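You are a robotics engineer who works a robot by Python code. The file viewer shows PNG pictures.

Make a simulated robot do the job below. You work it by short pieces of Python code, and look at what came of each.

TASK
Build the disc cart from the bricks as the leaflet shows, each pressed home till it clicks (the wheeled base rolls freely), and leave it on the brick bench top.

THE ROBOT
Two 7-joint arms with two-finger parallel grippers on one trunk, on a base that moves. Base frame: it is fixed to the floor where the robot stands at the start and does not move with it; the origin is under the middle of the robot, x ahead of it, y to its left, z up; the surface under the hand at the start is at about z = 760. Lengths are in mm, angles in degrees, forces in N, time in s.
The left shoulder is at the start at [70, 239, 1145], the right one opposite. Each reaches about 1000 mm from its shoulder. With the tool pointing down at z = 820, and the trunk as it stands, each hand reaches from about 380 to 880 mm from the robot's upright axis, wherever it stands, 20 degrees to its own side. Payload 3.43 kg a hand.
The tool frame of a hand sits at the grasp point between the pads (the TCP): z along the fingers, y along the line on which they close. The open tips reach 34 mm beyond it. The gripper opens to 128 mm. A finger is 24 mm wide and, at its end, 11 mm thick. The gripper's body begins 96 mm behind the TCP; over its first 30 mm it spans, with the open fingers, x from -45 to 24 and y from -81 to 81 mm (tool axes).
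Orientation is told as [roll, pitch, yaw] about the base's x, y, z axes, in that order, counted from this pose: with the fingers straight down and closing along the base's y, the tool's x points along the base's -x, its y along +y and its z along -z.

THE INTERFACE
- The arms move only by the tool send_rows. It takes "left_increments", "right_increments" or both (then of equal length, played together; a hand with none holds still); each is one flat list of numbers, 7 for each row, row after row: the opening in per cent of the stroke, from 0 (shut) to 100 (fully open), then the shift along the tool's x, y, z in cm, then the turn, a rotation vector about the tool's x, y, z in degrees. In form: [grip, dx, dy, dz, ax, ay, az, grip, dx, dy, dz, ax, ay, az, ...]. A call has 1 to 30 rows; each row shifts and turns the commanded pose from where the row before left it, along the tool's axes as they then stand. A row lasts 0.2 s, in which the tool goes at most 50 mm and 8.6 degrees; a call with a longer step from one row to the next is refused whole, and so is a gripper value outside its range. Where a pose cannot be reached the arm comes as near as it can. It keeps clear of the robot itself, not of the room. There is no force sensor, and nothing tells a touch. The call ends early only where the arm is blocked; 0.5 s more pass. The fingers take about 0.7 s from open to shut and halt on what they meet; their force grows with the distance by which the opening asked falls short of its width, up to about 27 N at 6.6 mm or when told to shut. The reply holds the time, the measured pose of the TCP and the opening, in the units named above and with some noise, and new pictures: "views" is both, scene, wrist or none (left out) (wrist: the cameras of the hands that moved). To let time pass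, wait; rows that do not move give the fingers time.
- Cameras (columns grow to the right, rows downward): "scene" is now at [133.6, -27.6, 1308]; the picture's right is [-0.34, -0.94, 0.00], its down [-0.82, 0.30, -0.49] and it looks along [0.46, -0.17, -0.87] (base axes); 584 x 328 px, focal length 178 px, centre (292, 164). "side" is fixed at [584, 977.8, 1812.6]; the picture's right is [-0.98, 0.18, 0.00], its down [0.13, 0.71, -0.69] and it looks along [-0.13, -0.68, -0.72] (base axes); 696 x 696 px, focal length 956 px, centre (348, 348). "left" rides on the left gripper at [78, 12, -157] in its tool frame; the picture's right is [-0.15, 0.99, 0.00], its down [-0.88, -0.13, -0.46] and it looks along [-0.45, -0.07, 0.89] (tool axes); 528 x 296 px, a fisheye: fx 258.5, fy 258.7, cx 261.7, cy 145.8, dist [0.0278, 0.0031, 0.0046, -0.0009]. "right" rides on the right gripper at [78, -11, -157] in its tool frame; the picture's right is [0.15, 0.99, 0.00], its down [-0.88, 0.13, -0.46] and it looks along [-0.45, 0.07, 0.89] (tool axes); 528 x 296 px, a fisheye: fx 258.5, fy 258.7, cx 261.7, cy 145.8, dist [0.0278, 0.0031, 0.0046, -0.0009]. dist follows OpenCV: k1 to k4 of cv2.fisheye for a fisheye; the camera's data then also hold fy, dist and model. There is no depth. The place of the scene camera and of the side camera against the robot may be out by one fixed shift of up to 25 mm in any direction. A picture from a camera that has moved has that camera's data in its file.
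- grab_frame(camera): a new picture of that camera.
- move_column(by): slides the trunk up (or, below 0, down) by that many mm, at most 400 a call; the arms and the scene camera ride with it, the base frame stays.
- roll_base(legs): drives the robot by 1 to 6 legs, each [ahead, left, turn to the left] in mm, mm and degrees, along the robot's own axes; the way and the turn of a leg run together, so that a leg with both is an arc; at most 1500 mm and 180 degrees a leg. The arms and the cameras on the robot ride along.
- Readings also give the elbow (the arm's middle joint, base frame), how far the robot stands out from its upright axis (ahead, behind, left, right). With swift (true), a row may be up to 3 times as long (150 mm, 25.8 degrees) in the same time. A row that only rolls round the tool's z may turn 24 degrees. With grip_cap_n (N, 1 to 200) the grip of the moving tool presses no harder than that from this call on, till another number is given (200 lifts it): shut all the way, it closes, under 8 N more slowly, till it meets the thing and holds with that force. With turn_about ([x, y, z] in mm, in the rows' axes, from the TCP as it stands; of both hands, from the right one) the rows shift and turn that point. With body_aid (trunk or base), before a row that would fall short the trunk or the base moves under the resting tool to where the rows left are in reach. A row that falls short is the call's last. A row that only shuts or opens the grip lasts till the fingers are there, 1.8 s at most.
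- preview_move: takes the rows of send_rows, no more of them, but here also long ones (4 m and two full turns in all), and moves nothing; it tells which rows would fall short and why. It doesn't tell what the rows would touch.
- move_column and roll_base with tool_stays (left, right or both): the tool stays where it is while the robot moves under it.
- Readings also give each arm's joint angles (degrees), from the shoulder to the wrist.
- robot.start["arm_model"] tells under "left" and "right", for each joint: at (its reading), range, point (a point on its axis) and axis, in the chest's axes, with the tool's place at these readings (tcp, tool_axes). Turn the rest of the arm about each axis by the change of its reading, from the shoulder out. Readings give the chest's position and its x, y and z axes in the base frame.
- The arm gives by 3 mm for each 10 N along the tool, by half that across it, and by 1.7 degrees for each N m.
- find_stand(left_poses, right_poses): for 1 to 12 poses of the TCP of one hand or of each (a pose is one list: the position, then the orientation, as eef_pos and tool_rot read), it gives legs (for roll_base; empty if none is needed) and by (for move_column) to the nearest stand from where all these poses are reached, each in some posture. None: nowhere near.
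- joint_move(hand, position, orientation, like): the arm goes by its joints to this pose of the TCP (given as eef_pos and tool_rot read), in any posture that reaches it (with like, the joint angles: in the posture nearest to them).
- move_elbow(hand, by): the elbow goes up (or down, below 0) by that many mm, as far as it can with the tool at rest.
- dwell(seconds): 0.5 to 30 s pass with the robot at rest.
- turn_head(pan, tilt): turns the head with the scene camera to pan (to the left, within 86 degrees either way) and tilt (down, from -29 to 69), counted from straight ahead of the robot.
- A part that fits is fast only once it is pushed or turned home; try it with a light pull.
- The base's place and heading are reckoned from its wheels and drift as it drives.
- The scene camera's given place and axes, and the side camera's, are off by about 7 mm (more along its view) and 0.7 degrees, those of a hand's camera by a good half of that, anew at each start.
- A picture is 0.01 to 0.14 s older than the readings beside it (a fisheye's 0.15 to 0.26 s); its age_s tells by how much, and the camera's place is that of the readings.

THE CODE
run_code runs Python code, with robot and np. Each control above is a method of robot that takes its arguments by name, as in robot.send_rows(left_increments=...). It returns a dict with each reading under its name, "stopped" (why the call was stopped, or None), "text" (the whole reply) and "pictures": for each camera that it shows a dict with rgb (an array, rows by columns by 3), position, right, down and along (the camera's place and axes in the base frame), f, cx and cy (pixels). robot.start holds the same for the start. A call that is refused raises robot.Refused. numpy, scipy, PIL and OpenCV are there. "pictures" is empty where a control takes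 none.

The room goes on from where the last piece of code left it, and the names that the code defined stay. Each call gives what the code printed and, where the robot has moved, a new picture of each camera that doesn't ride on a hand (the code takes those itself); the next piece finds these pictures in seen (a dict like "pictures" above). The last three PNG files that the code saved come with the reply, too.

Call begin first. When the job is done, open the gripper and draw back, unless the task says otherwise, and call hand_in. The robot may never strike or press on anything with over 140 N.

Request:
begin()

```text
The code runs in /workdir/runs/start0.
time: 0.0
left_eef_pos: [666.7, 280.2, 1053.0]
left_tool_rot: [-0.1, 0.1, 0.1]
left_width: 128.0
left_joint angles: [88.4, 37.6, -63.3, 85.3, 86.2, -115.4, 46.5]
left_elbow: [427.9, 477.3, 1150.1]
right_eef_pos: [701.4, -223.0, 1034.8]
right_tool_rot: [-0.1, 0.1, 0.1]
right_width: 128.2
right_joint angles: [91.7, 30.9, -71.8, 77.6, -92.9, 108.8, -133.5]
right_elbow: [453.5, -432.0, 1164.6]
trunk travel left (down, up): [-625.0, 315.0]
robot x, y, heading: [-0.1, -1.1, 0.0]
stands out: [758.0, 299.0, 564.0, 517.0]
chest position: [6.0, 0.6, 1143.8]
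chest axes: [[1.0, 0.0, -0.0049], [0.0, 1.0, -0.0002], [0.0049, 0.0002, 1.0]]
head pan, tilt: [-19.9, 60.7]
at 0 s; pictures: scene, side
```

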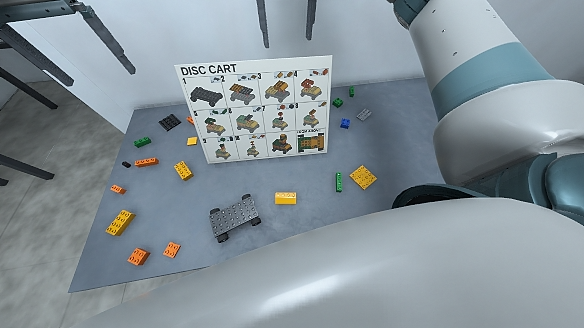

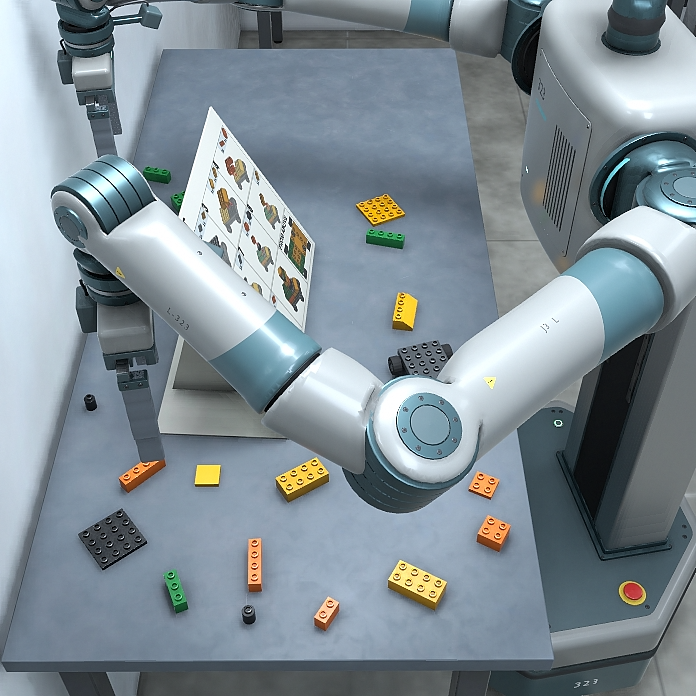

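```python
import json, time
from PIL import Image
print(robot.start.keys())
print(robot.start['text'])
print(robot.start['arm_model'])
for c in ['left','right']:
    r=robot.grab_frame(camera=c)
    p=r['pictures'][c]
    print({k:v for k,v in p.items() if k!='rgb'})
    Image.fromarray(p['rgb']).resize((1056,592),Image.LANCZOS).save(c+'.png')
p=robot.start['pictures']['scene']
print({k:v for k,v in p.items() if k!='rgb'})
Image.fromarray(p['rgb']).crop((160,40,350,180)).resize((1330,980),Image.LANCZOS).save('sc.png')
```

```text
dict_keys(['stopped', 'text', 'time', 'left_eef_pos', 'left_tool_rot', 'left_width', 'left_joint angles', 'left_elbow', 'right_eef_pos', 'right_tool_rot', 'right_width', 'right_joint angles', 'right_elbow', 'trunk travel left (down, up)', 'robot x, y, heading', 'stands out', 'chest position', 'chest axes', 'head pan, tilt', 'pictures', 'arm_model'])
time: 0.0
left_eef_pos: [666.7, 280.2, 1053.0]
left_tool_rot: [-0.1, 0.1, 0.1]
left_width: 128.0
left_joint angles: [88.4, 37.6, -63.3, 85.3, 86.2, -115.4, 46.5]
left_elbow: [427.9, 477.3, 1150.1]
right_eef_pos: [701.4, -223.0, 1034.8]
right_tool_rot: [-0.1, 0.1, 0.1]
right_width: 128.2
right_joint angles: [91.7, 30.9, -71.8, 77.6, -92.9, 108.8, -133.5]
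right_elbow: [453.5, -432.0, 1164.6]
trunk travel left (down, up): [-625.0, 315.0]
robot x, y, heading: [-0.1, -1.1, 0.0]
stands out: [758.0, 299.0, 564.0, 517.0]
chest position: [6.0, 0.6, 1143.8]
chest axes: [[1.0, 0.0, -0.0049], [0.0, 1.0, -0.0002], [0.0049, 0.0002, 1.0]]
head pan, tilt: [-19.9, 60.7]
{'left': {'at': [88.4, 37.61, -63.31, 85.3, 86.16, -115.35, 46.54], 'range': [[-66.0, 170.0], [-23.0, 147.0], [-147.0, 147.0], [2.0, 144.0], [-164.0, 164.0], [-115.0, 115.0], [-172.0, 172.0]], 'point': [[64.4, 163.0, 0.7], [64.4, 239.2, 0.7], [166.2, 317.6, -1.6], [421.8, 477.5, 7.2], [512.7, 428.7, 52.1], [654.3, 278.6, 151.3], [654.7, 278.7, 96.3]], 'axis': [[0.0, -1.0, -0.0002], [0.0231, -0.0002, 0.9997], [-0.792, -0.6103, 0.0182], [0.2534, -0.3556, -0.8997], [-0.6185, 0.6555, -0.4333], [-0.7252, -0.6886, -0.0065], [-0.0086, -0.0004, 1.0]], 'slides': [False, False, False, False, False, False, False], 'tcp': [656.3, 278.7, -84.7], 'tool_axes': [[-1.0, -0.0011, -0.0086], [-0.0011, 1.0, 0.0004], [0.0086, 0.0004, -1.0]]}, 'right': {'at': [91.7, 30.87, -71.8, 77.65, -92.9, 108.8, -133.47], 'range': [[-66.0, 170.0], [-23.0, 147.0], [-147.0, 147.0], [2.0, 144.0], [-164.0, 164.0], [-115.0, 115.0], [-172.0, 172.0]], 'point': [[64.4, -163.5, 0.6], [64.4, -239.7, 0.6], [174.6, -305.6, 4.4], [447.4, -432.9, 24.0], [541.3, -380.9, 58.0], [689.8, -223.7, 133.1], [690.3, -223.7, 78.1]], 'axis': [[0.0, -1.0, -0.0002], [0.0346, 0.0002, -0.9994], [0.8579, -0.513, 0.0296], [-0.193, -0.2683, 0.9438], [0.6487, 0.6868, 0.3279], [-0.7254, 0.6883, -0.0063], [0.0087, 0.0, -1.0]], 'slides': [False, False, False, False, False, False, False], 'tcp': [691.9, -223.7, -102.9], 'tool_axes': [[-1.0, 0.0004, -0.0087], [0.0004, 1.0, 0.0], [0.0087, 0.0, -1.0]]}}
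{'position': array([ 588. ,  291. , 1209.7]), 'right': array([ 0.1456,  0.9894, -0.0015]), 'down': array([ 0.8809, -0.129 ,  0.4553]), 'along': array([ 0.4503, -0.0676, -0.8903]), 'f': 258.5, 'cx': 261.7, 'cy': 145.8, 'fy': 258.7, 'dist': array([ 0.0278,  0.0031,  0.0046, -0.0009]), 'model': 'fisheye', 'age_s': 0.173}
{'position': array([ 624. , -235.1, 1191.1]), 'right': array([-0.1453,  0.9894, -0.0012]), 'down': array([0.8809, 0.1299, 0.4551]), 'along': array([ 0.4504,  0.0651, -0.8905]), 'f': 258.5, 'cx': 261.7, 'cy': 145.8, 'fy': 258.7, 'dist': array([ 0.0278,  0.0031,  0.0046, -0.0009]), 'model': 'fisheye', 'age_s': 0.26}
{'position': array([ 133.6,  -27.6, 1308. ]), 'right': array([-0.3401, -0.9404,  0.0019]), 'down': array([-0.8225,  0.2965, -0.4854]), 'along': array([ 0.4559, -0.1666, -0.8743]), 'f': 177.5, 'cx': 292.0, 'cy': 164.0, 'age_s': 0.043}
at 0 s; pictures: left.png, right.png, sc.png
```

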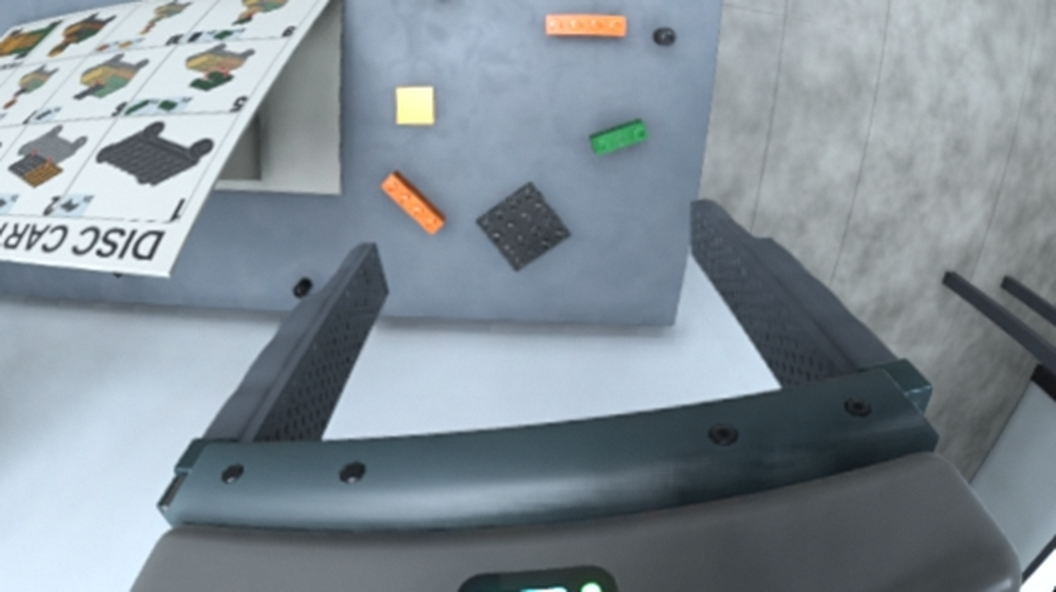

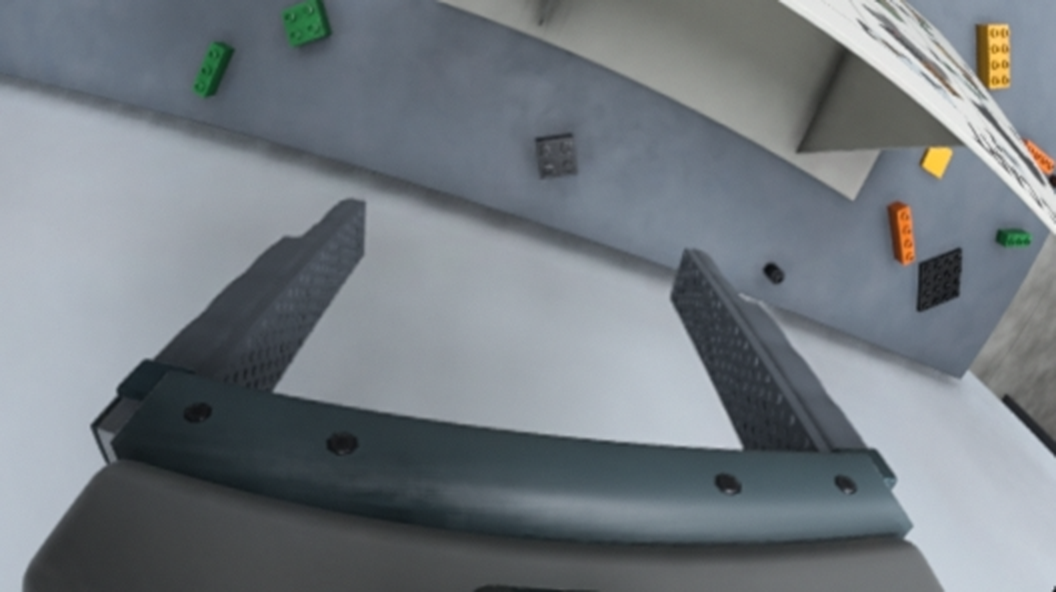

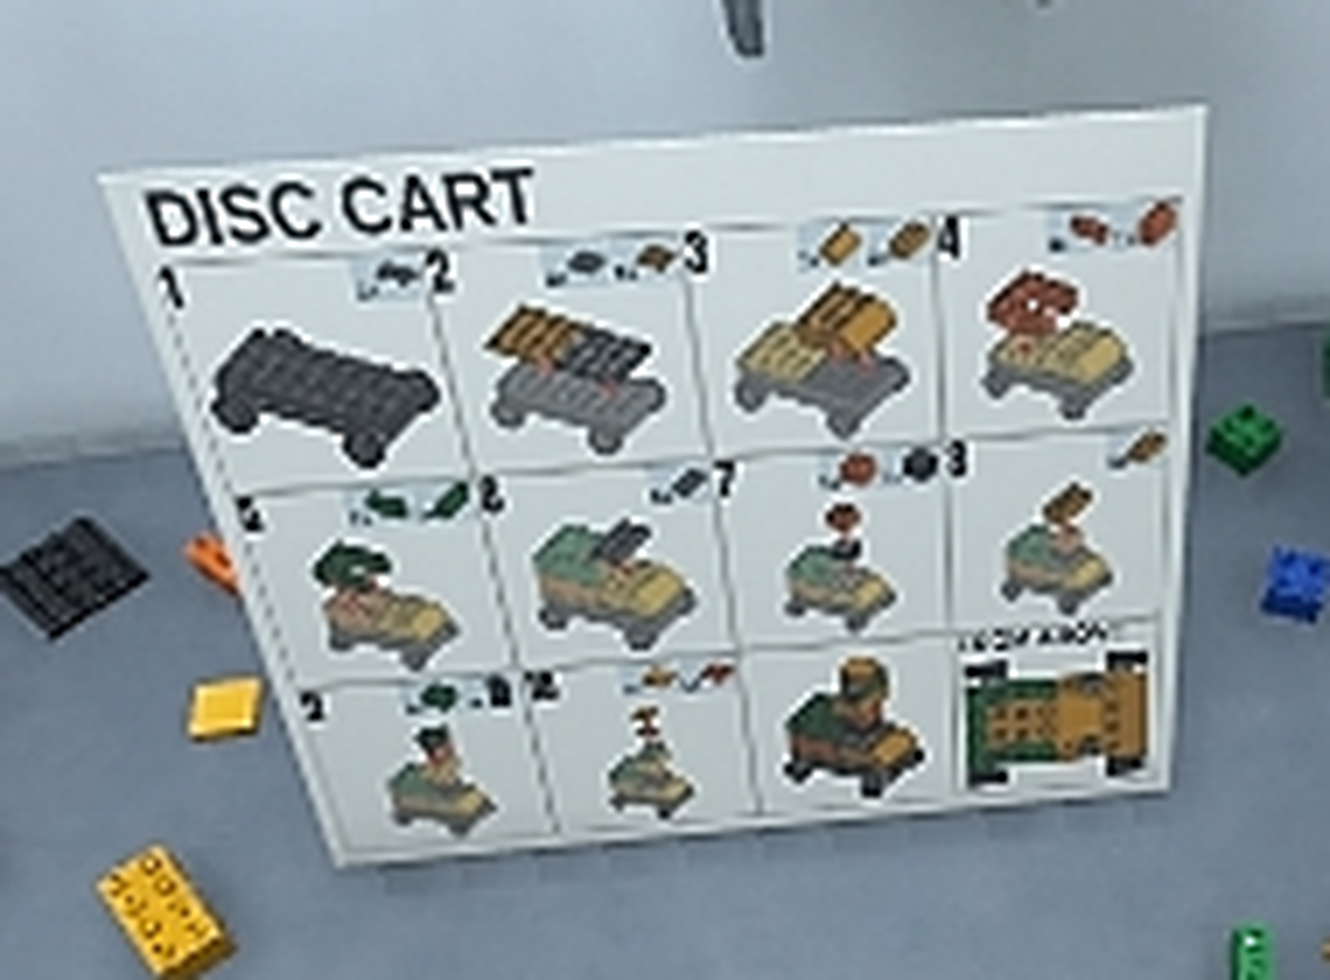

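```python
lib = r'''
import numpy as np, cv2, time
from PIL import Image, ImageDraw
from scipy.spatial.transform import Rotation as Rot, Slerp
R0=np.diag([-1.,1.,-1.])
def rpy2R(rpy): return Rot.from_euler('xyz',rpy,degrees=True).as_matrix()@R0
def R2rpy(R): return Rot.from_matrix(R@R0.T).as_euler('xyz',degrees=True)
def camR(p):
    M=np.array([p['right'],p['down'],p['along']],float).T
    u,s,vt=np.linalg.svd(M); return u@vt
def ray(p,uv):
    uv=np.atleast_2d(np.array(uv,float))
    if p.get('model')=='fisheye':
        xd=(uv[:,0]-p['cx'])/p['f']; yd=(uv[:,1]-p['cy'])/p['fy']
        td=np.hypot(xd,yd); t=td.copy(); k=p['dist']
        for i in range(10):
            t=td/(1+k[0]*t**2+k[1]*t**4+k[2]*t**6+k[3]*t**8)
        s=np.where(td>1e-9,np.sin(t)/np.maximum(td,1e-9),1)
        d=np.c_[xd*s,yd*s,np.cos(t)]
    else:
        d=np.c_[(uv[:,0]-p['cx'])/p['f'],(uv[:,1]-p['cy'])/p['f'],np.ones(len(uv))]
        d/=np.linalg.norm(d,axis=1)[:,None]
    return d@camR(p).T
def proj(p,X):
    X=np.array(X,float); sh=X.shape[:-1]; X=X.reshape(-1,3)
    c=(X-np.array(p['position']))@camR(p)
    if p.get('model')=='fisheye':
        r=np.hypot(c[:,0],c[:,1]); t=np.arctan2(r,c[:,2]); k=p['dist']
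        td=t*(1+k[0]*t**2+k[1]*t**4+k[2]*t**6+k[3]*t**8)
        s=td/np.maximum(r,1e-9)
        o=np.c_[p['cx']+p['f']*c[:,0]*s,p['cy']+p['fy']*c[:,1]*s]
    else:
        o=np.c_[p['cx']+p['f']*c[:,0]/c[:,2],p['cy']+p['f']*c[:,1]/c[:,2]]
    return o.reshape(sh+(2,))
def onz(p,uv,z):
    d=ray(p,uv); o=np.array(p['position'],float)
    return o+d*((z-o[2])/d[:,2])[:,None]
def tri(obs):
    A=np.zeros((3,3)); b=np.zeros(3)
    for p,uv in obs:
        d=ray(p,uv)[0]; M=np.eye(3)-np.outer(d,d); A+=M; b+=M@np.array(p['position'])
    X=np.linalg.solve(A,b)
    return X,[np.round(proj(p,X)-np.array(uv),1) for p,uv in obs]
def rectify(p,O,U,V,w,h,s):
    """image of the plane O+u*U+v*V, s px per mm"""
    u,v=np.meshgrid((np.arange(int(w*s))+.5)/s,(np.arange(int(h*s))+.5)/s)
    X=np.array(O,float)+u[...,None]*np.array(U,float)+v[...,None]*np.array(V,float)
    m=proj(p,X).astype(np.float32)
    return cv2.remap(p['rgb'],m[...,0],m[...,1],cv2.INTER_CUBIC)
def save(a,name,s=1):
    im=Image.fromarray(np.clip(a,0,255).astype(np.uint8))
    if s!=1: im=im.resize((int(im.width*s),int(im.height*s)),Image.LANCZOS)
    im.save(name)
'''
open('lib0.py','w').write(lib); exec(lib)
np.set_printoptions(precision=2,suppress=True,linewidth=160)
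S0=robot.start['pictures']['scene']; D0=robot.start['pictures']['side']
print({k:v for k,v in D0.items() if k!='rgb'})
print('leaf bottom',onz(S0,[(208,164),(327,153)],760))
print('top right',tri([(S0,(332,55)),(D0,(211,106))]))
print('table',onz(S0,[(68,292),(135,109),(425,77)],760))
print('table side',onz(D0,[(2,660),(553,660),(455,50),(163,49)],760))
print('leaf base',onz(D0,[(159,430),(285,433),(305,330)],760))
print('cart',onz(S0,[(234,217)],780), onz(D0,[(425,360)],780))
save(D0['rgb'],'side.png',2)
save(S0['rgb'],'sc.png',3)
```

```text
{'position': array([ 584. ,  977.8, 1812.6]), 'right': array([-0.98,  0.18,  0.  ]), 'down': array([ 0.13,  0.71, -0.69]), 'along': array([-0.13, -0.68, -0.72]), 'f': 956.1, 'cx': 348.0, 'cy': 348.0, 'age_s': 0.044}
leaf bottom [[ 519.84  146.73  760.  ]
 [ 419.21 -268.16  760.  ]]
top right (array([ 554.05, -293.85, 1033.52]), [array([-0.1,  0.3]), array([-0.2, -0.5])])
table [[ 264.03  523.63  760.  ]
 [ 897.62  405.4   760.  ]
 [ 655.04 -904.92  760.  ]]
table side [[ 885.24  401.79  760.  ]
 [ 255.36  520.18  760.  ]
 [  -0.31 -865.01  760.  ]
 [ 626.66 -987.27  760.  ]]
leaf base [[688.64  89.54 760.  ]
 [514.51 127.78 760.  ]
 [455.22 -69.85 760.  ]]
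cart [[300.02  91.06 780.  ]] [[292.57  45.07 780.  ]]
at 0 s; pictures: side.png, sc.png
```

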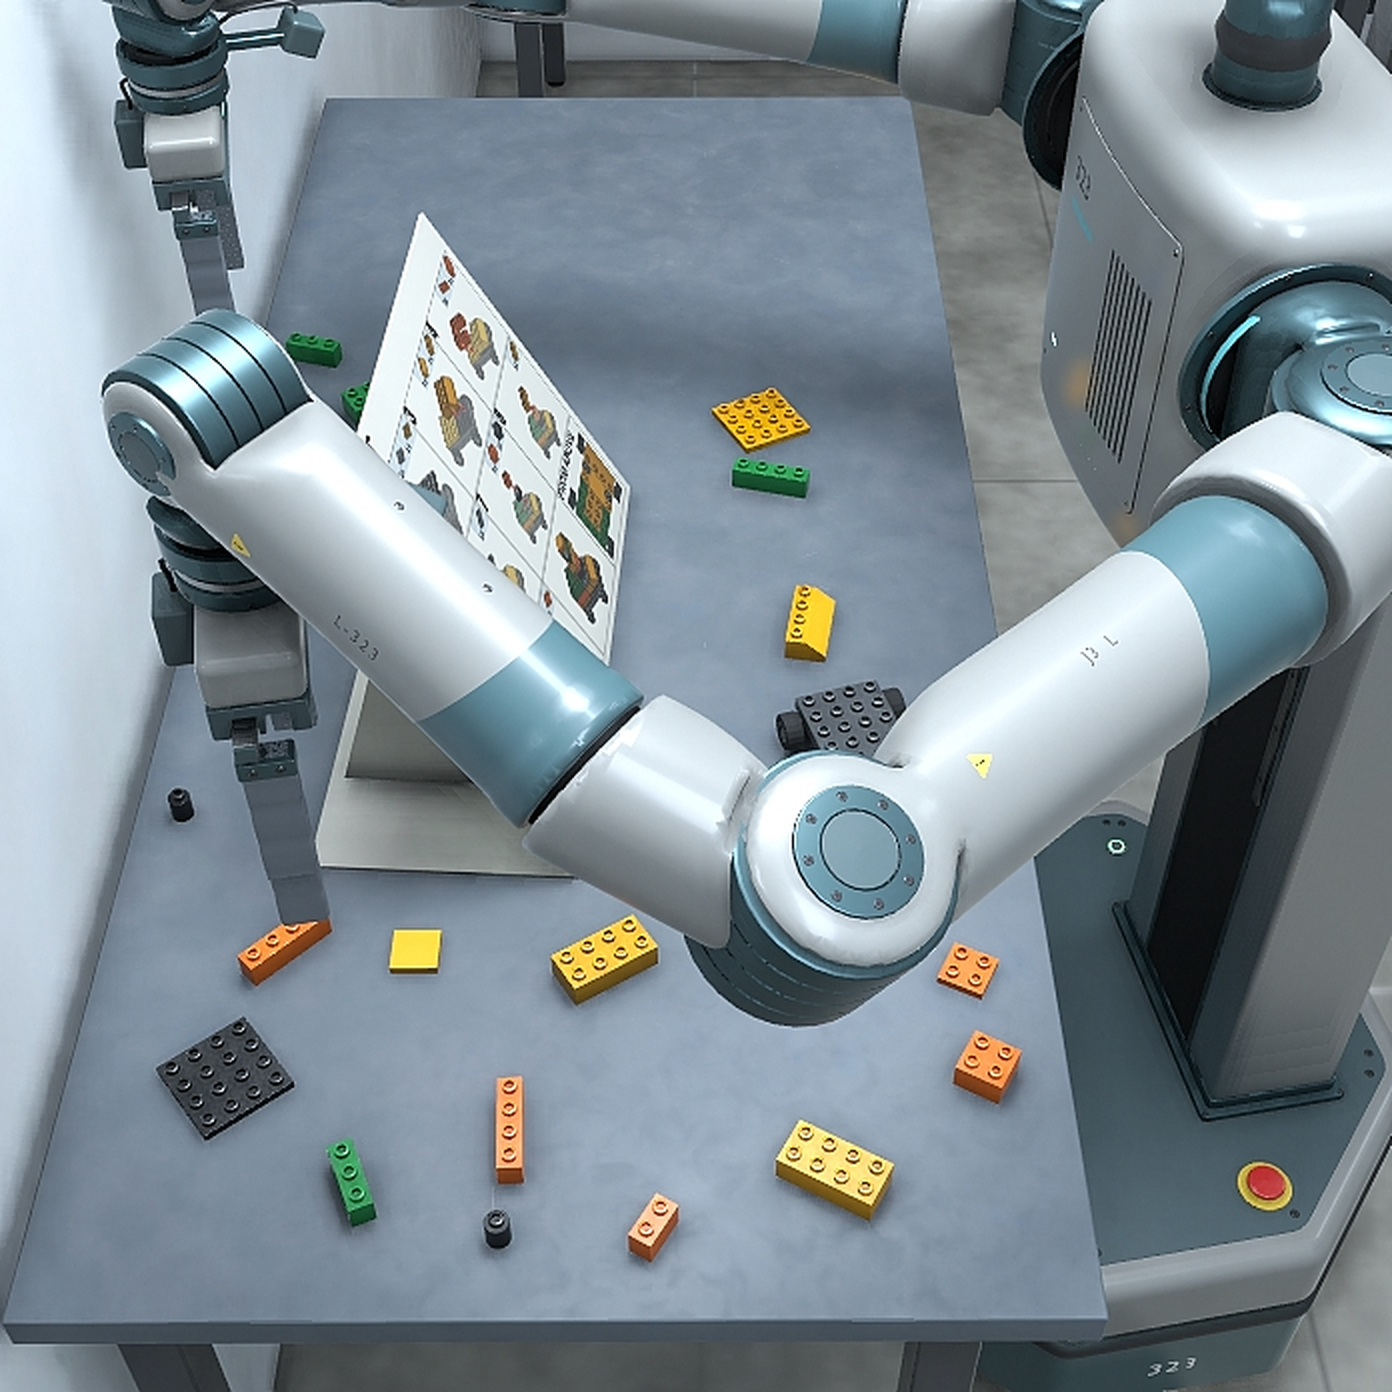

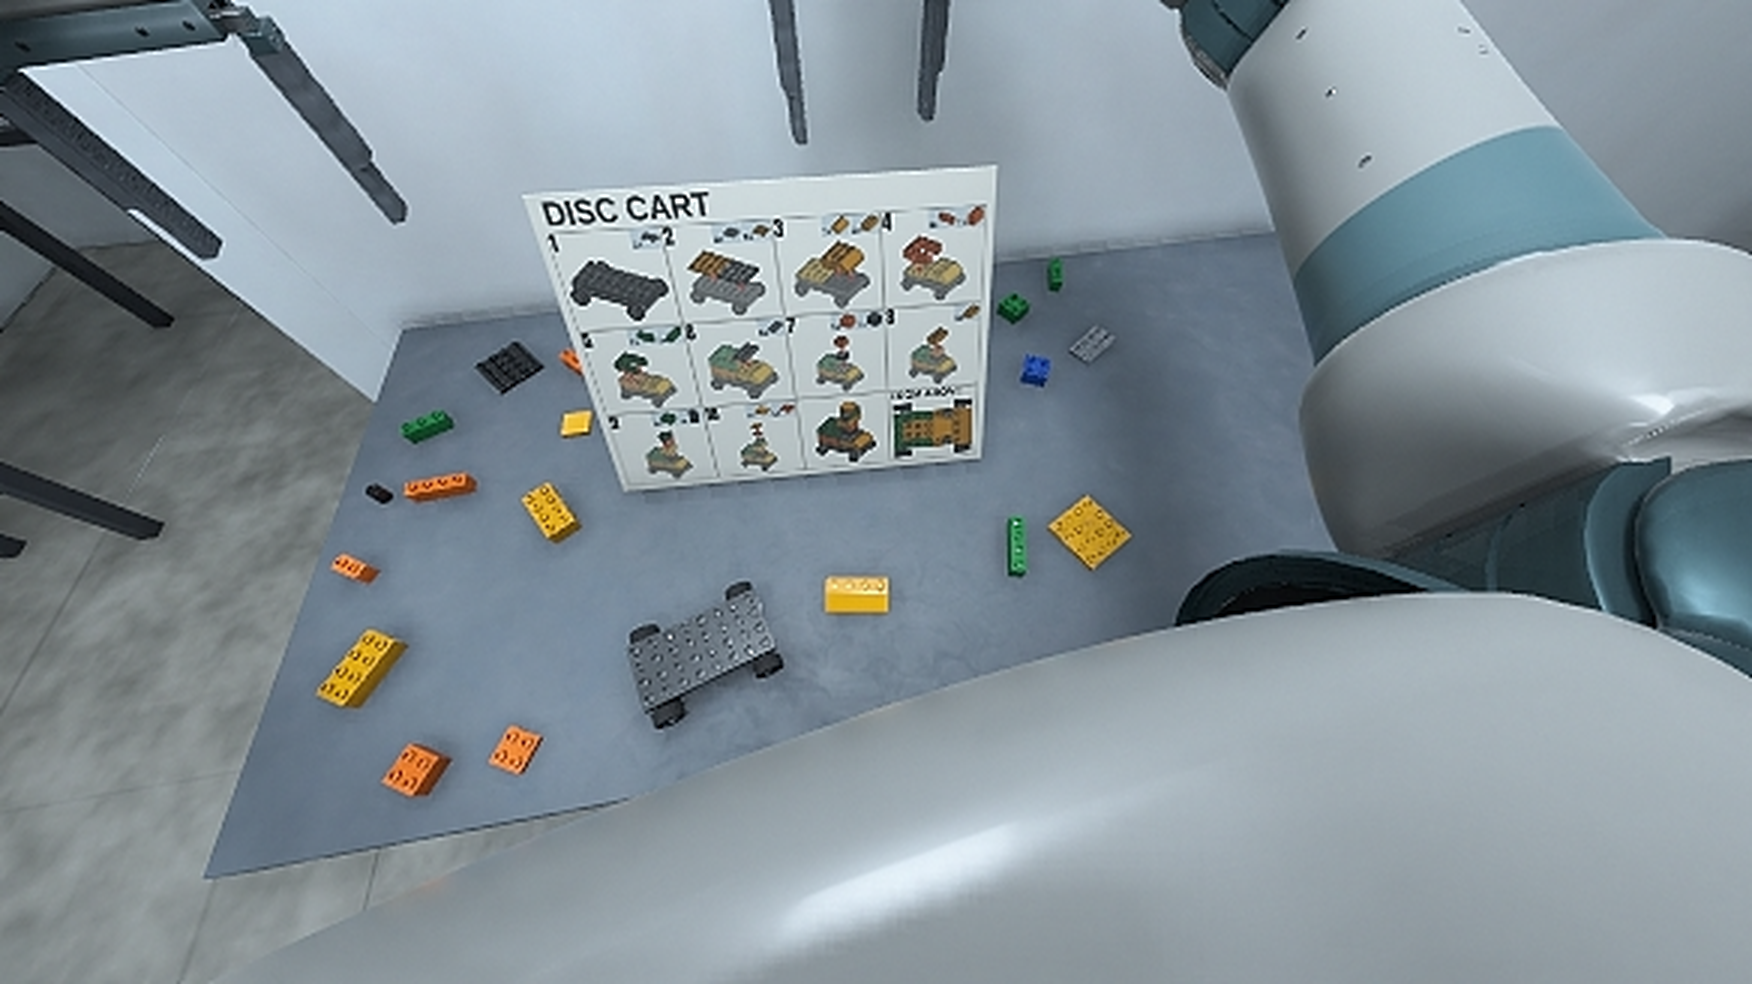

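```python
r=robot.move_column(by=120); print(r['text'])
ims=[]
for pan,tilt in [(86,35),(-86,35)]:
    r=robot.turn_head(pan=pan,tilt=tilt); ims.append(r['pictures']['scene']['rgb'])
save(np.vstack(ims),'room.png',2)
r=robot.turn_head(pan=0,tilt=55)
print(r['text'])
```

```text
time: 2.3
left_eef_pos: [666.2, 279.4, 1171.9]
left_tool_rot: [-0.1, 0.2, 0.1]
left_width: 128.0
left_joint angles: [87.9, 37.6, -63.0, 85.6, 85.9, -115.4, 46.6]
left_elbow: [426.5, 477.4, 1268.5]
right_eef_pos: [702.9, -224.4, 1153.7]
right_tool_rot: [-0.2, 0.2, 0.1]
right_width: 128.2
right_joint angles: [91.2, 30.9, -71.4, 77.9, -93.2, 108.9, -133.4]
right_elbow: [454.8, -434.0, 1282.1]
trunk travel left (down, up): [-745.0, 195.0]
robot x, y, heading: [-0.1, -1.1, 0.0]
stands out: [759.0, 299.0, 565.0, 517.0]
chest position: [6.0, 0.3, 1267.6]
chest axes: [[1.0, 0.0, -0.0052], [0.0, 1.0, -0.0002], [0.0052, 0.0002, 1.0]]
head pan, tilt: [-19.9, 60.7]
time: 9.5
left_eef_pos: [666.8, 278.6, 1173.0]
left_tool_rot: [-0.1, 0.1, 0.1]
left_width: 128.0
left_joint angles: [87.9, 37.6, -62.9, 85.5, 85.9, -115.4, 46.6]
left_elbow: [426.5, 477.4, 1268.5]
right_eef_pos: [703.1, -224.1, 1154.2]
right_tool_rot: [-0.1, 0.1, 0.1]
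right_width: 128.2
right_joint angles: [91.2, 30.8, -71.4, 77.8, -93.3, 108.9, -133.4]
right_elbow: [452.7, -431.6, 1287.2]
trunk travel left (down, up): [-745.0, 195.0]
robot x, y, heading: [-0.1, -1.1, 0.0]
stands out: [759.0, 299.0, 565.0, 517.0]
chest position: [5.7, 0.3, 1267.7]
chest axes: [[1.0, 0.0, -0.0049], [0.0, 1.0, -0.0002], [0.0049, 0.0002, 1.0]]
head pan, tilt: [-0.1, 54.9]
at 10 s; pictures: scene, side, room.png
```

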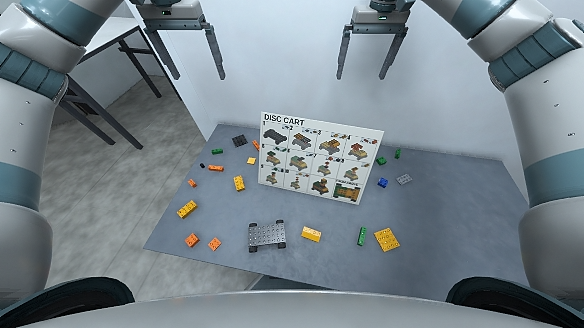

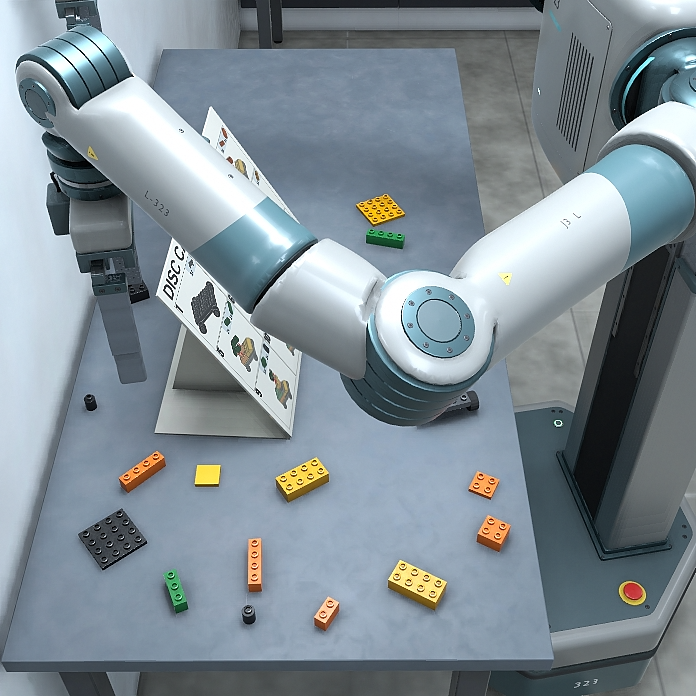

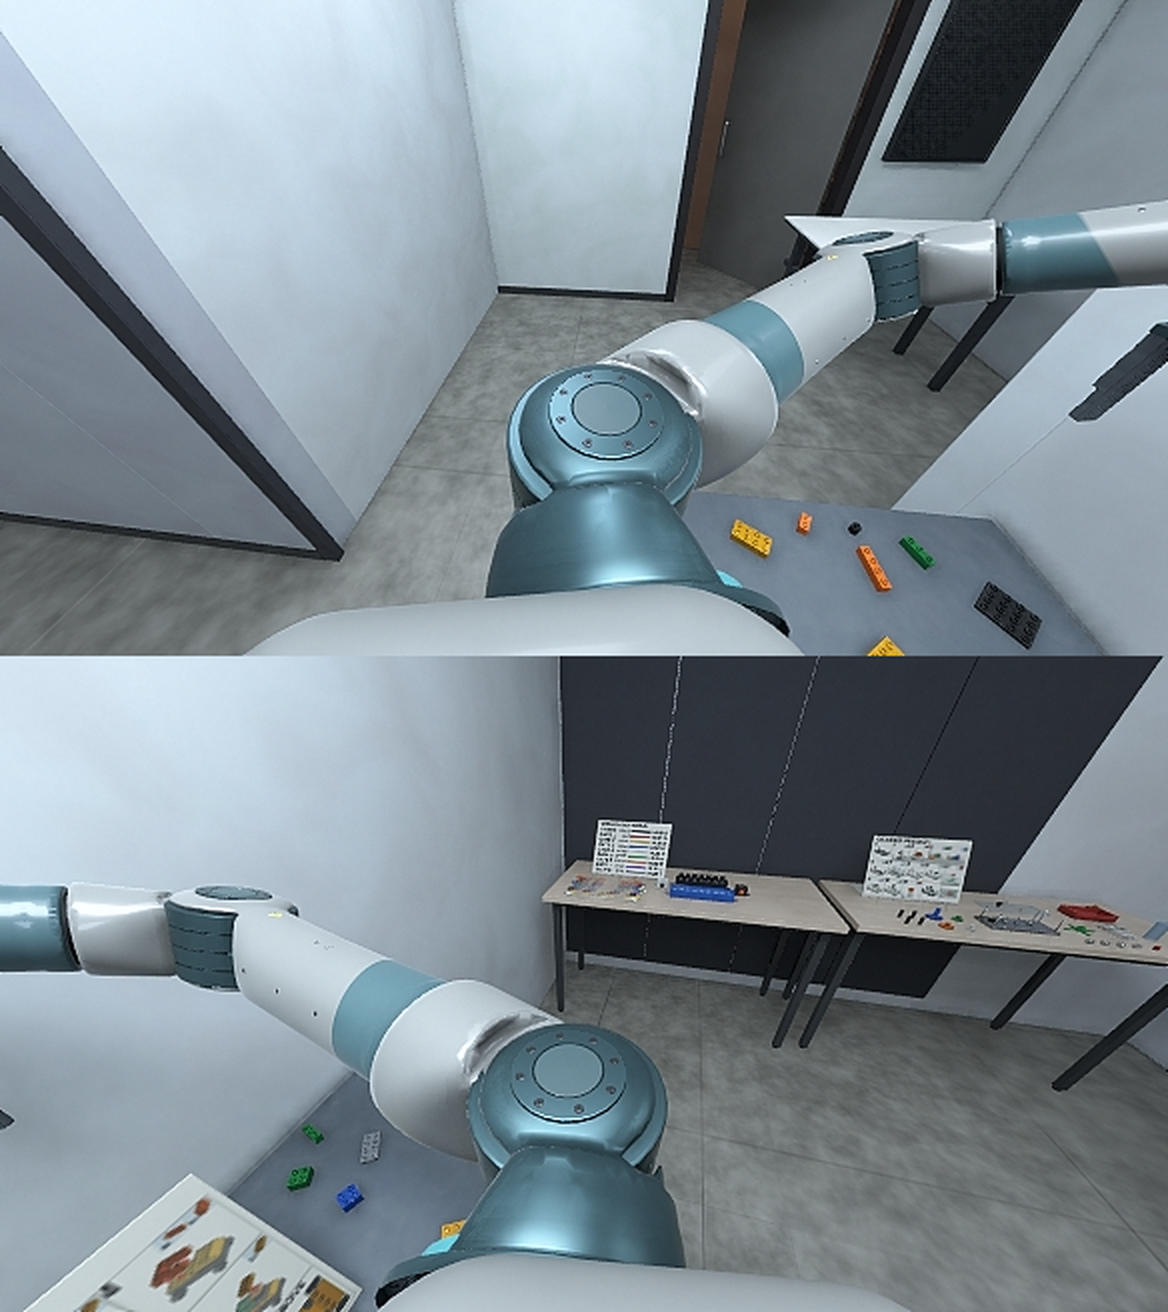

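```python
lib1=r'''
ST={}
def upd(r):
    for k,v in r.items():
        if k not in('pictures','text'): ST[k]=v
    if r.get('stopped'): print('STOPPED:',r['stopped'])
    return r
def pose(h): return np.array(ST[h+'_eef_pos'],float), rpy2R(ST[h+'_tool_rot'])
GRIP={'left':100,'right':100}
def rows_between(p0,Ra,p1,Rb,g,step=40,astep=7.5,nmin=1):
    d=np.linalg.norm(p1-p0); rv=Rot.from_matrix(Ra.T@Rb).as_rotvec(); a=np.degrees(np.linalg.norm(rv))
    n=max(nmin,int(np.ceil(d/step)),int(np.ceil(a/astep)))
    rows=[]; Rc=Ra.copy(); dR=Rot.from_rotvec(rv/n).as_matrix()
    for i in range(n):
        s=Rc.T@((p1-p0)/n)/10
        rows.append([g,*s,*np.degrees(rv/n)]); Rc=Rc@dR
    return rows
def flat(rows): return [float(x) for r in rows for x in r]
def send(h,rows,**kw):
    r=None
    for i in range(0,len(rows),30):
        r=upd(robot.send_rows(**{h+'_increments':flat(rows[i:i+30])},**kw))
        if r.get('stopped'): break
    return r
def preview(h,p1,R1):
    p0,Ra=pose(h)
    rows=rows_between(p0,Ra,np.array(p1,float),R1,GRIP[h])
    if len(rows)>30: rows=rows_between(p0,Ra,np.array(p1,float),R1,GRIP[h],step=100,astep=15)
    r=robot.preview_move(**{h+'_increments':flat(rows)}); return r
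def goto(h,p1,R1=None,step=40,astep=7.5,verbose=True,**kw):
    p0,Ra=pose(h)
    if R1 is None: R1=Ra
    p1=np.array(p1,float)
    r=send(h,rows_between(p0,Ra,p1,R1,GRIP[h],step,astep),**kw)
    p,Rr=pose(h)
    if verbose: print(h,'at',p,ST[h+'_tool_rot'],'err',p-p1,np.degrees(Rot.from_matrix(Rr@R1.T).as_rotvec()),'q',ST[h+'_joint angles'])
    return r
def snap(c):
    r=upd(robot.grab_frame(camera=c)); p=dict(r['pictures'][c])
    if c in('left','right') and c+'_eef_pos' in ST:
        p['tp'],p['tR']=pose(c); p['hand']=c
    return p
'''
open('lib1.py','w').write(lib1); exec(lib1)
r=upd(robot.roll_base(legs=[[-270,0,0],[0,0,-10.6]])); print(r['text'])
r=robot.grab_frame(camera='left'); print(r.keys()); print(r['text'])
```

```text
time: 12.3
left_eef_pos: [440.9, 157.1, 1171.5]
left_tool_rot: [-0.1, 0.2, -10.5]
left_width: 128.0
left_joint angles: [87.9, 37.6, -63.0, 85.5, 85.9, -115.5, 46.6]
left_elbow: [239.7, 391.2, 1267.6]
right_eef_pos: [386.1, -344.1, 1154.8]
right_tool_rot: [-0.1, 0.2, -10.3]
right_width: 128.2
right_joint angles: [91.2, 30.8, -71.4, 77.8, -93.2, 108.9, -133.4]
right_elbow: [102.2, -506.1, 1287.2]
trunk travel left (down, up): [-748.0, 192.0]
robot x, y, heading: [-266.0, -2.3, -10.3]
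stands out: [760.0, 299.0, 567.0, 515.0]
chest position: [-258.6, 1.2, 1266.6]
chest axes: [[0.9834, -0.1812, -0.0055], [0.1812, 0.9834, -0.0017], [0.0057, 0.0007, 1.0]]
head pan, tilt: [-0.1, 54.9]
dict_keys(['stopped', 'text', 'taken', 'pictures'])
taken
at 12 s; pictures: scene, side
```

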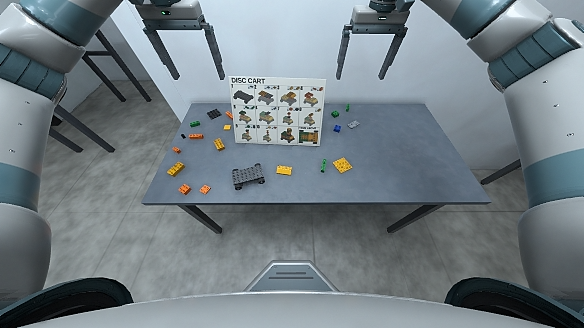

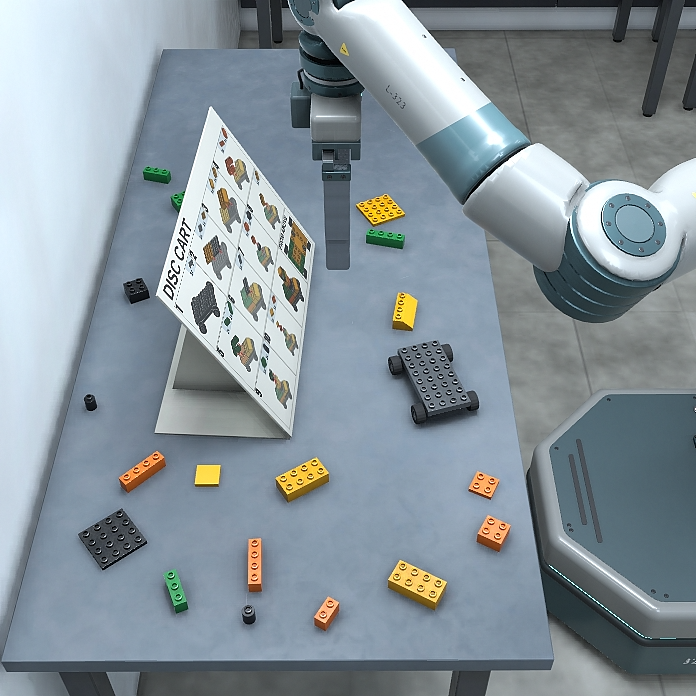

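```python
D1=seen['side']
cs=[]
for a,b in [((175,65),(156,294)),((332,55),(210,106)),((327,153),(315,241)),((208,164),(290,436))]:
    X,e=tri([(S0,a),(D1,b)]); cs.append(X); print(X,e)
TL,TR,BR,BL=cs
LU=(TR-TL+BR-BL); LU/=np.linalg.norm(LU); LV=(BL-TL+BR-TR); LV-=LU*(LV@LU); LV/=np.linalg.norm(LV); LN=np.cross(LV,LU)
print(LU,LV,LN,np.linalg.norm(TR-TL),np.linalg.norm(BL-TL))
# camera mount nominal
MOUNT={}
for h in ['left','right']:
    Rs=[];ts=[]
    for i in range(1):
        r=upd(robot.send_rows(**{h+'_increments':[100,0,0,0,0,0,0]},views='wrist'))
        p=r['pictures'][h]; tp,tR=pose(h)
        print(h,tR.T@(p['position']-tp)); print(tR.T@camR(p))
        MOUNT[h]=(tR.T@(p['position']-tp), tR.T@camR(p))
def Rtool(yaw,pitch=0,roll=0):
    # pitch>0: fingers lean forward (away from robot at yaw 0)
    return Rot.from_euler('z',yaw,degrees=True).as_matrix()@Rot.from_euler('y',-pitch,degrees=True).as_matrix()@Rot.from_euler('x',roll,degrees=True).as_matrix()@R0
R=Rtool(-13.5,45); print(R)
c=TL+LU*320+LV*150
tcp=c+LN*70
print(tcp, preview('right',tcp,R)['text'])
```

```text
[ 655.23  104.73 1030.33] [array([-0. ,  0.3]), array([-0.4, -0.5])]
[ 555.45 -294.83 1032.83] [array([-0.1,  0.2]), array([-0.1, -0.3])]
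[ 408.77 -259.31  778.32] [array([-0.1,  0.3]), array([-0.4, -0.4])]
[510.07 143.3  772.23] [array([-0.1,  0.3]), array([-0.7, -0.4])]
[-0.24 -0.97  0.01] [-0.49  0.11 -0.86] [-0.84  0.21  0.51] 411.8410887718026 298.617509995632
left [  76.78   10.54 -157.17]
[[-0.15 -0.88 -0.45]
 [ 0.99 -0.13 -0.07]
 [ 0.   -0.46  0.89]]
right [  78.57  -12.09 -157.86]
[[ 0.14 -0.88 -0.45]
 [ 0.99  0.13  0.06]
 [ 0.   -0.46  0.89]]
[[-0.69  0.23  0.69]
 [ 0.17  0.97 -0.17]
 [-0.71  0.   -0.71]]
[ 444.95 -173.44  939.77] every row is in reach
at 14 s; pictures: scene, side
```

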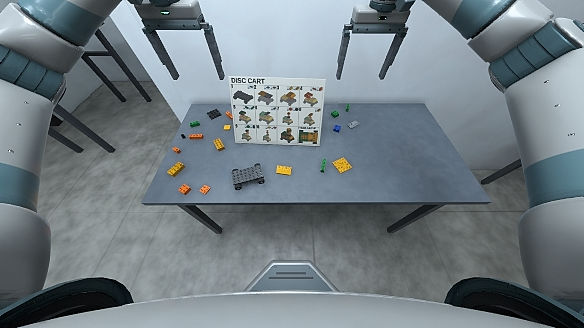

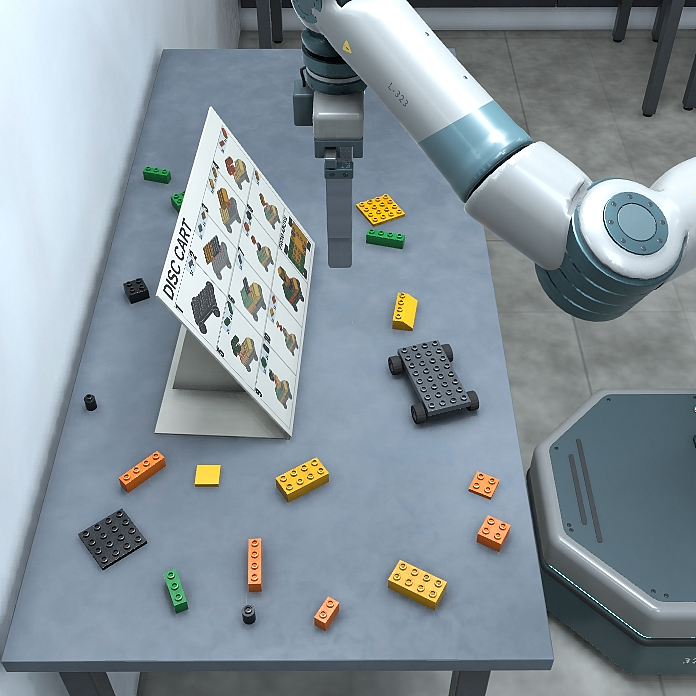

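```python
goto('right',tcp+LN*20,R)
ps=[snap('right') for i in range(8)]
print(np.array([p['position'] for p in ps])); print(np.array([p['along'] for p in ps])*1000)
save(ps[-1]['rgb'][::-1,::-1],'a.png',2)
save(rectify(ps[-1],TL,LU,LV,420,300,3),'b.png')
print(np.std([p['rgb'].astype(float) for p in ps],axis=0).mean())
```

```text
right at [ 430.6 -167.8  950.4] [-0.4, -45.0, -13.3] err [2.35 1.35 0.5 ] [-0.28  0.07 -0.08] q [72.2, 20.5, -90.5, 101.4, -153.0, 84.0, -91.6]
[[ 265.1 -140.5 1006.2]
 [ 265.1 -140.5 1006.2]
 [ 265.1 -140.5 1006.2]
 [ 265.1 -140.5 1006.2]
 [ 265.1 -140.5 1006.2]
 [ 265.1 -140.5 1006.2]
 [ 265.1 -140.5 1006.2]
 [ 265.1 -140.5 1006.2]]
[[ 937.4 -157.7 -310.2]
 [ 937.4 -157.7 -310.2]
 [ 937.4 -157.7 -310.2]
 [ 937.4 -157.7 -310.2]
 [ 937.4 -157.7 -310.2]
 [ 937.4 -157.7 -310.2]
 [ 937.4 -157.7 -310.2]
 [ 937.4 -157.7 -310.2]]
4.868882238867542
at 17 s; pictures: scene, side, a.png, b.png
```

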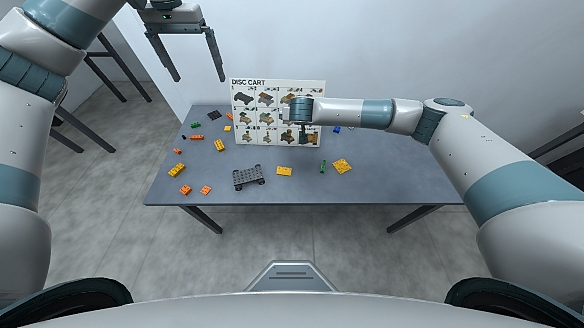

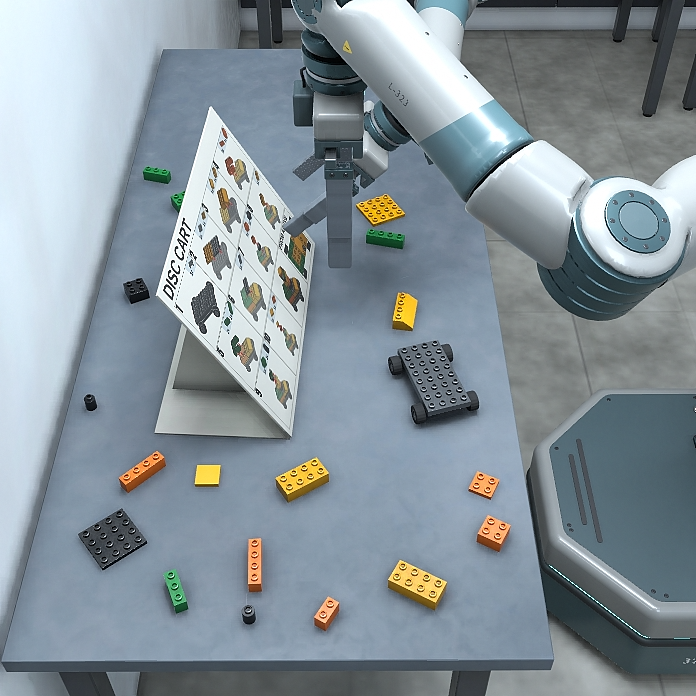

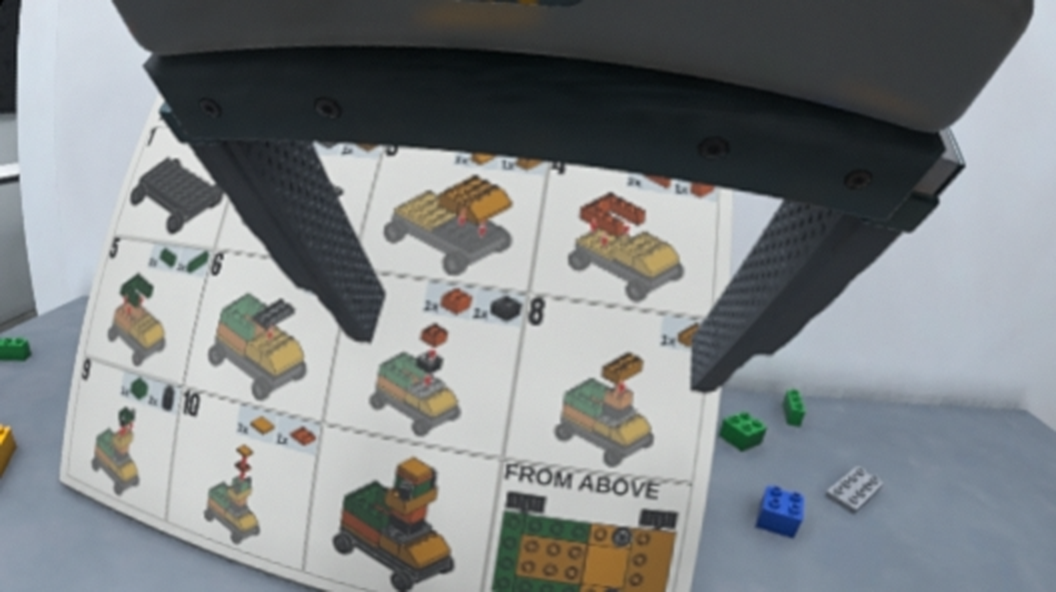

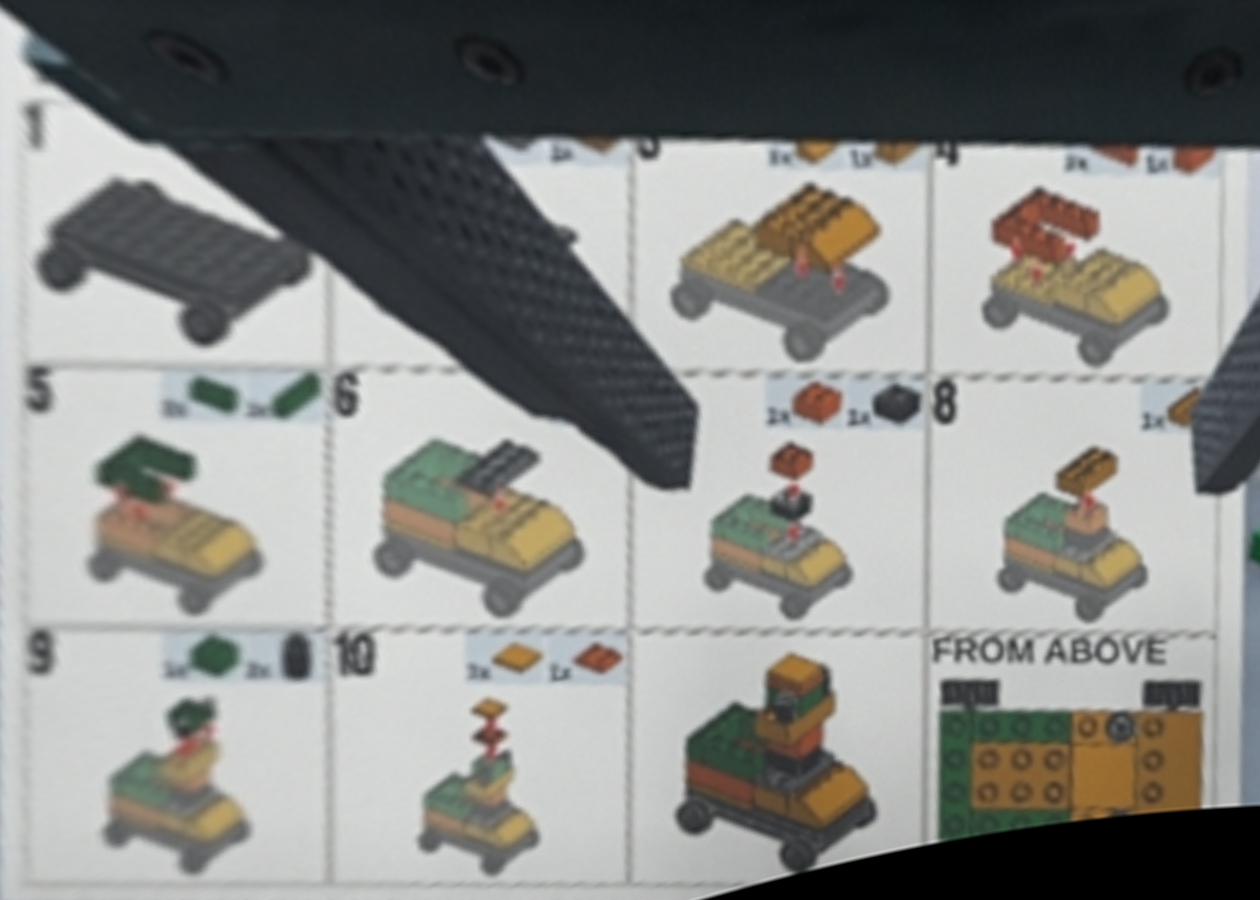

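```python
def snapavg(c,n=4):
    ps=[snap(c) for i in range(n)]
    p=ps[-1]; p['rgb']=np.mean([q['rgb'].astype(np.float32) for q in ps],axis=0); return p
R=Rtool(-13.5,52)
LV_={}
for (u,v) in [(350,60),(350,145),(350,225),(255,225),(255,145),(255,60)]:
    goto('right',TL+LU*u+LV*v+LN*62,R,verbose=False)
    LV_[(u,v)]=snapavg('right',4)
def sharp(a,s=3,k=1.2):
    a=a.astype(np.float32); return a+k*(a-cv2.GaussianBlur(a,(0,0),s))
cellu=[8,109,209,309]; cellv=[33,123,210]
def cell(p,i,j,s=7):
    return sharp(rectify(p,TL+LU*(cellu[i]-3)+LV*(cellv[j]-3),LU,LV,106,96,s),s*0.9)
save(np.hstack([cell(LV_[(255,60)],2,0),cell(LV_[(350,60)],3,0)]),'a.png')
save(np.hstack([cell(LV_[(255,145)],2,1),cell(LV_[(350,145)],3,1)]),'b.png')
save(np.hstack([cell(LV_[(255,225)],2,2),cell(LV_[(350,225)],3,2)]),'c.png')
```

```text
at 25 s; pictures: scene, side, a.png, b.png, c.png
```

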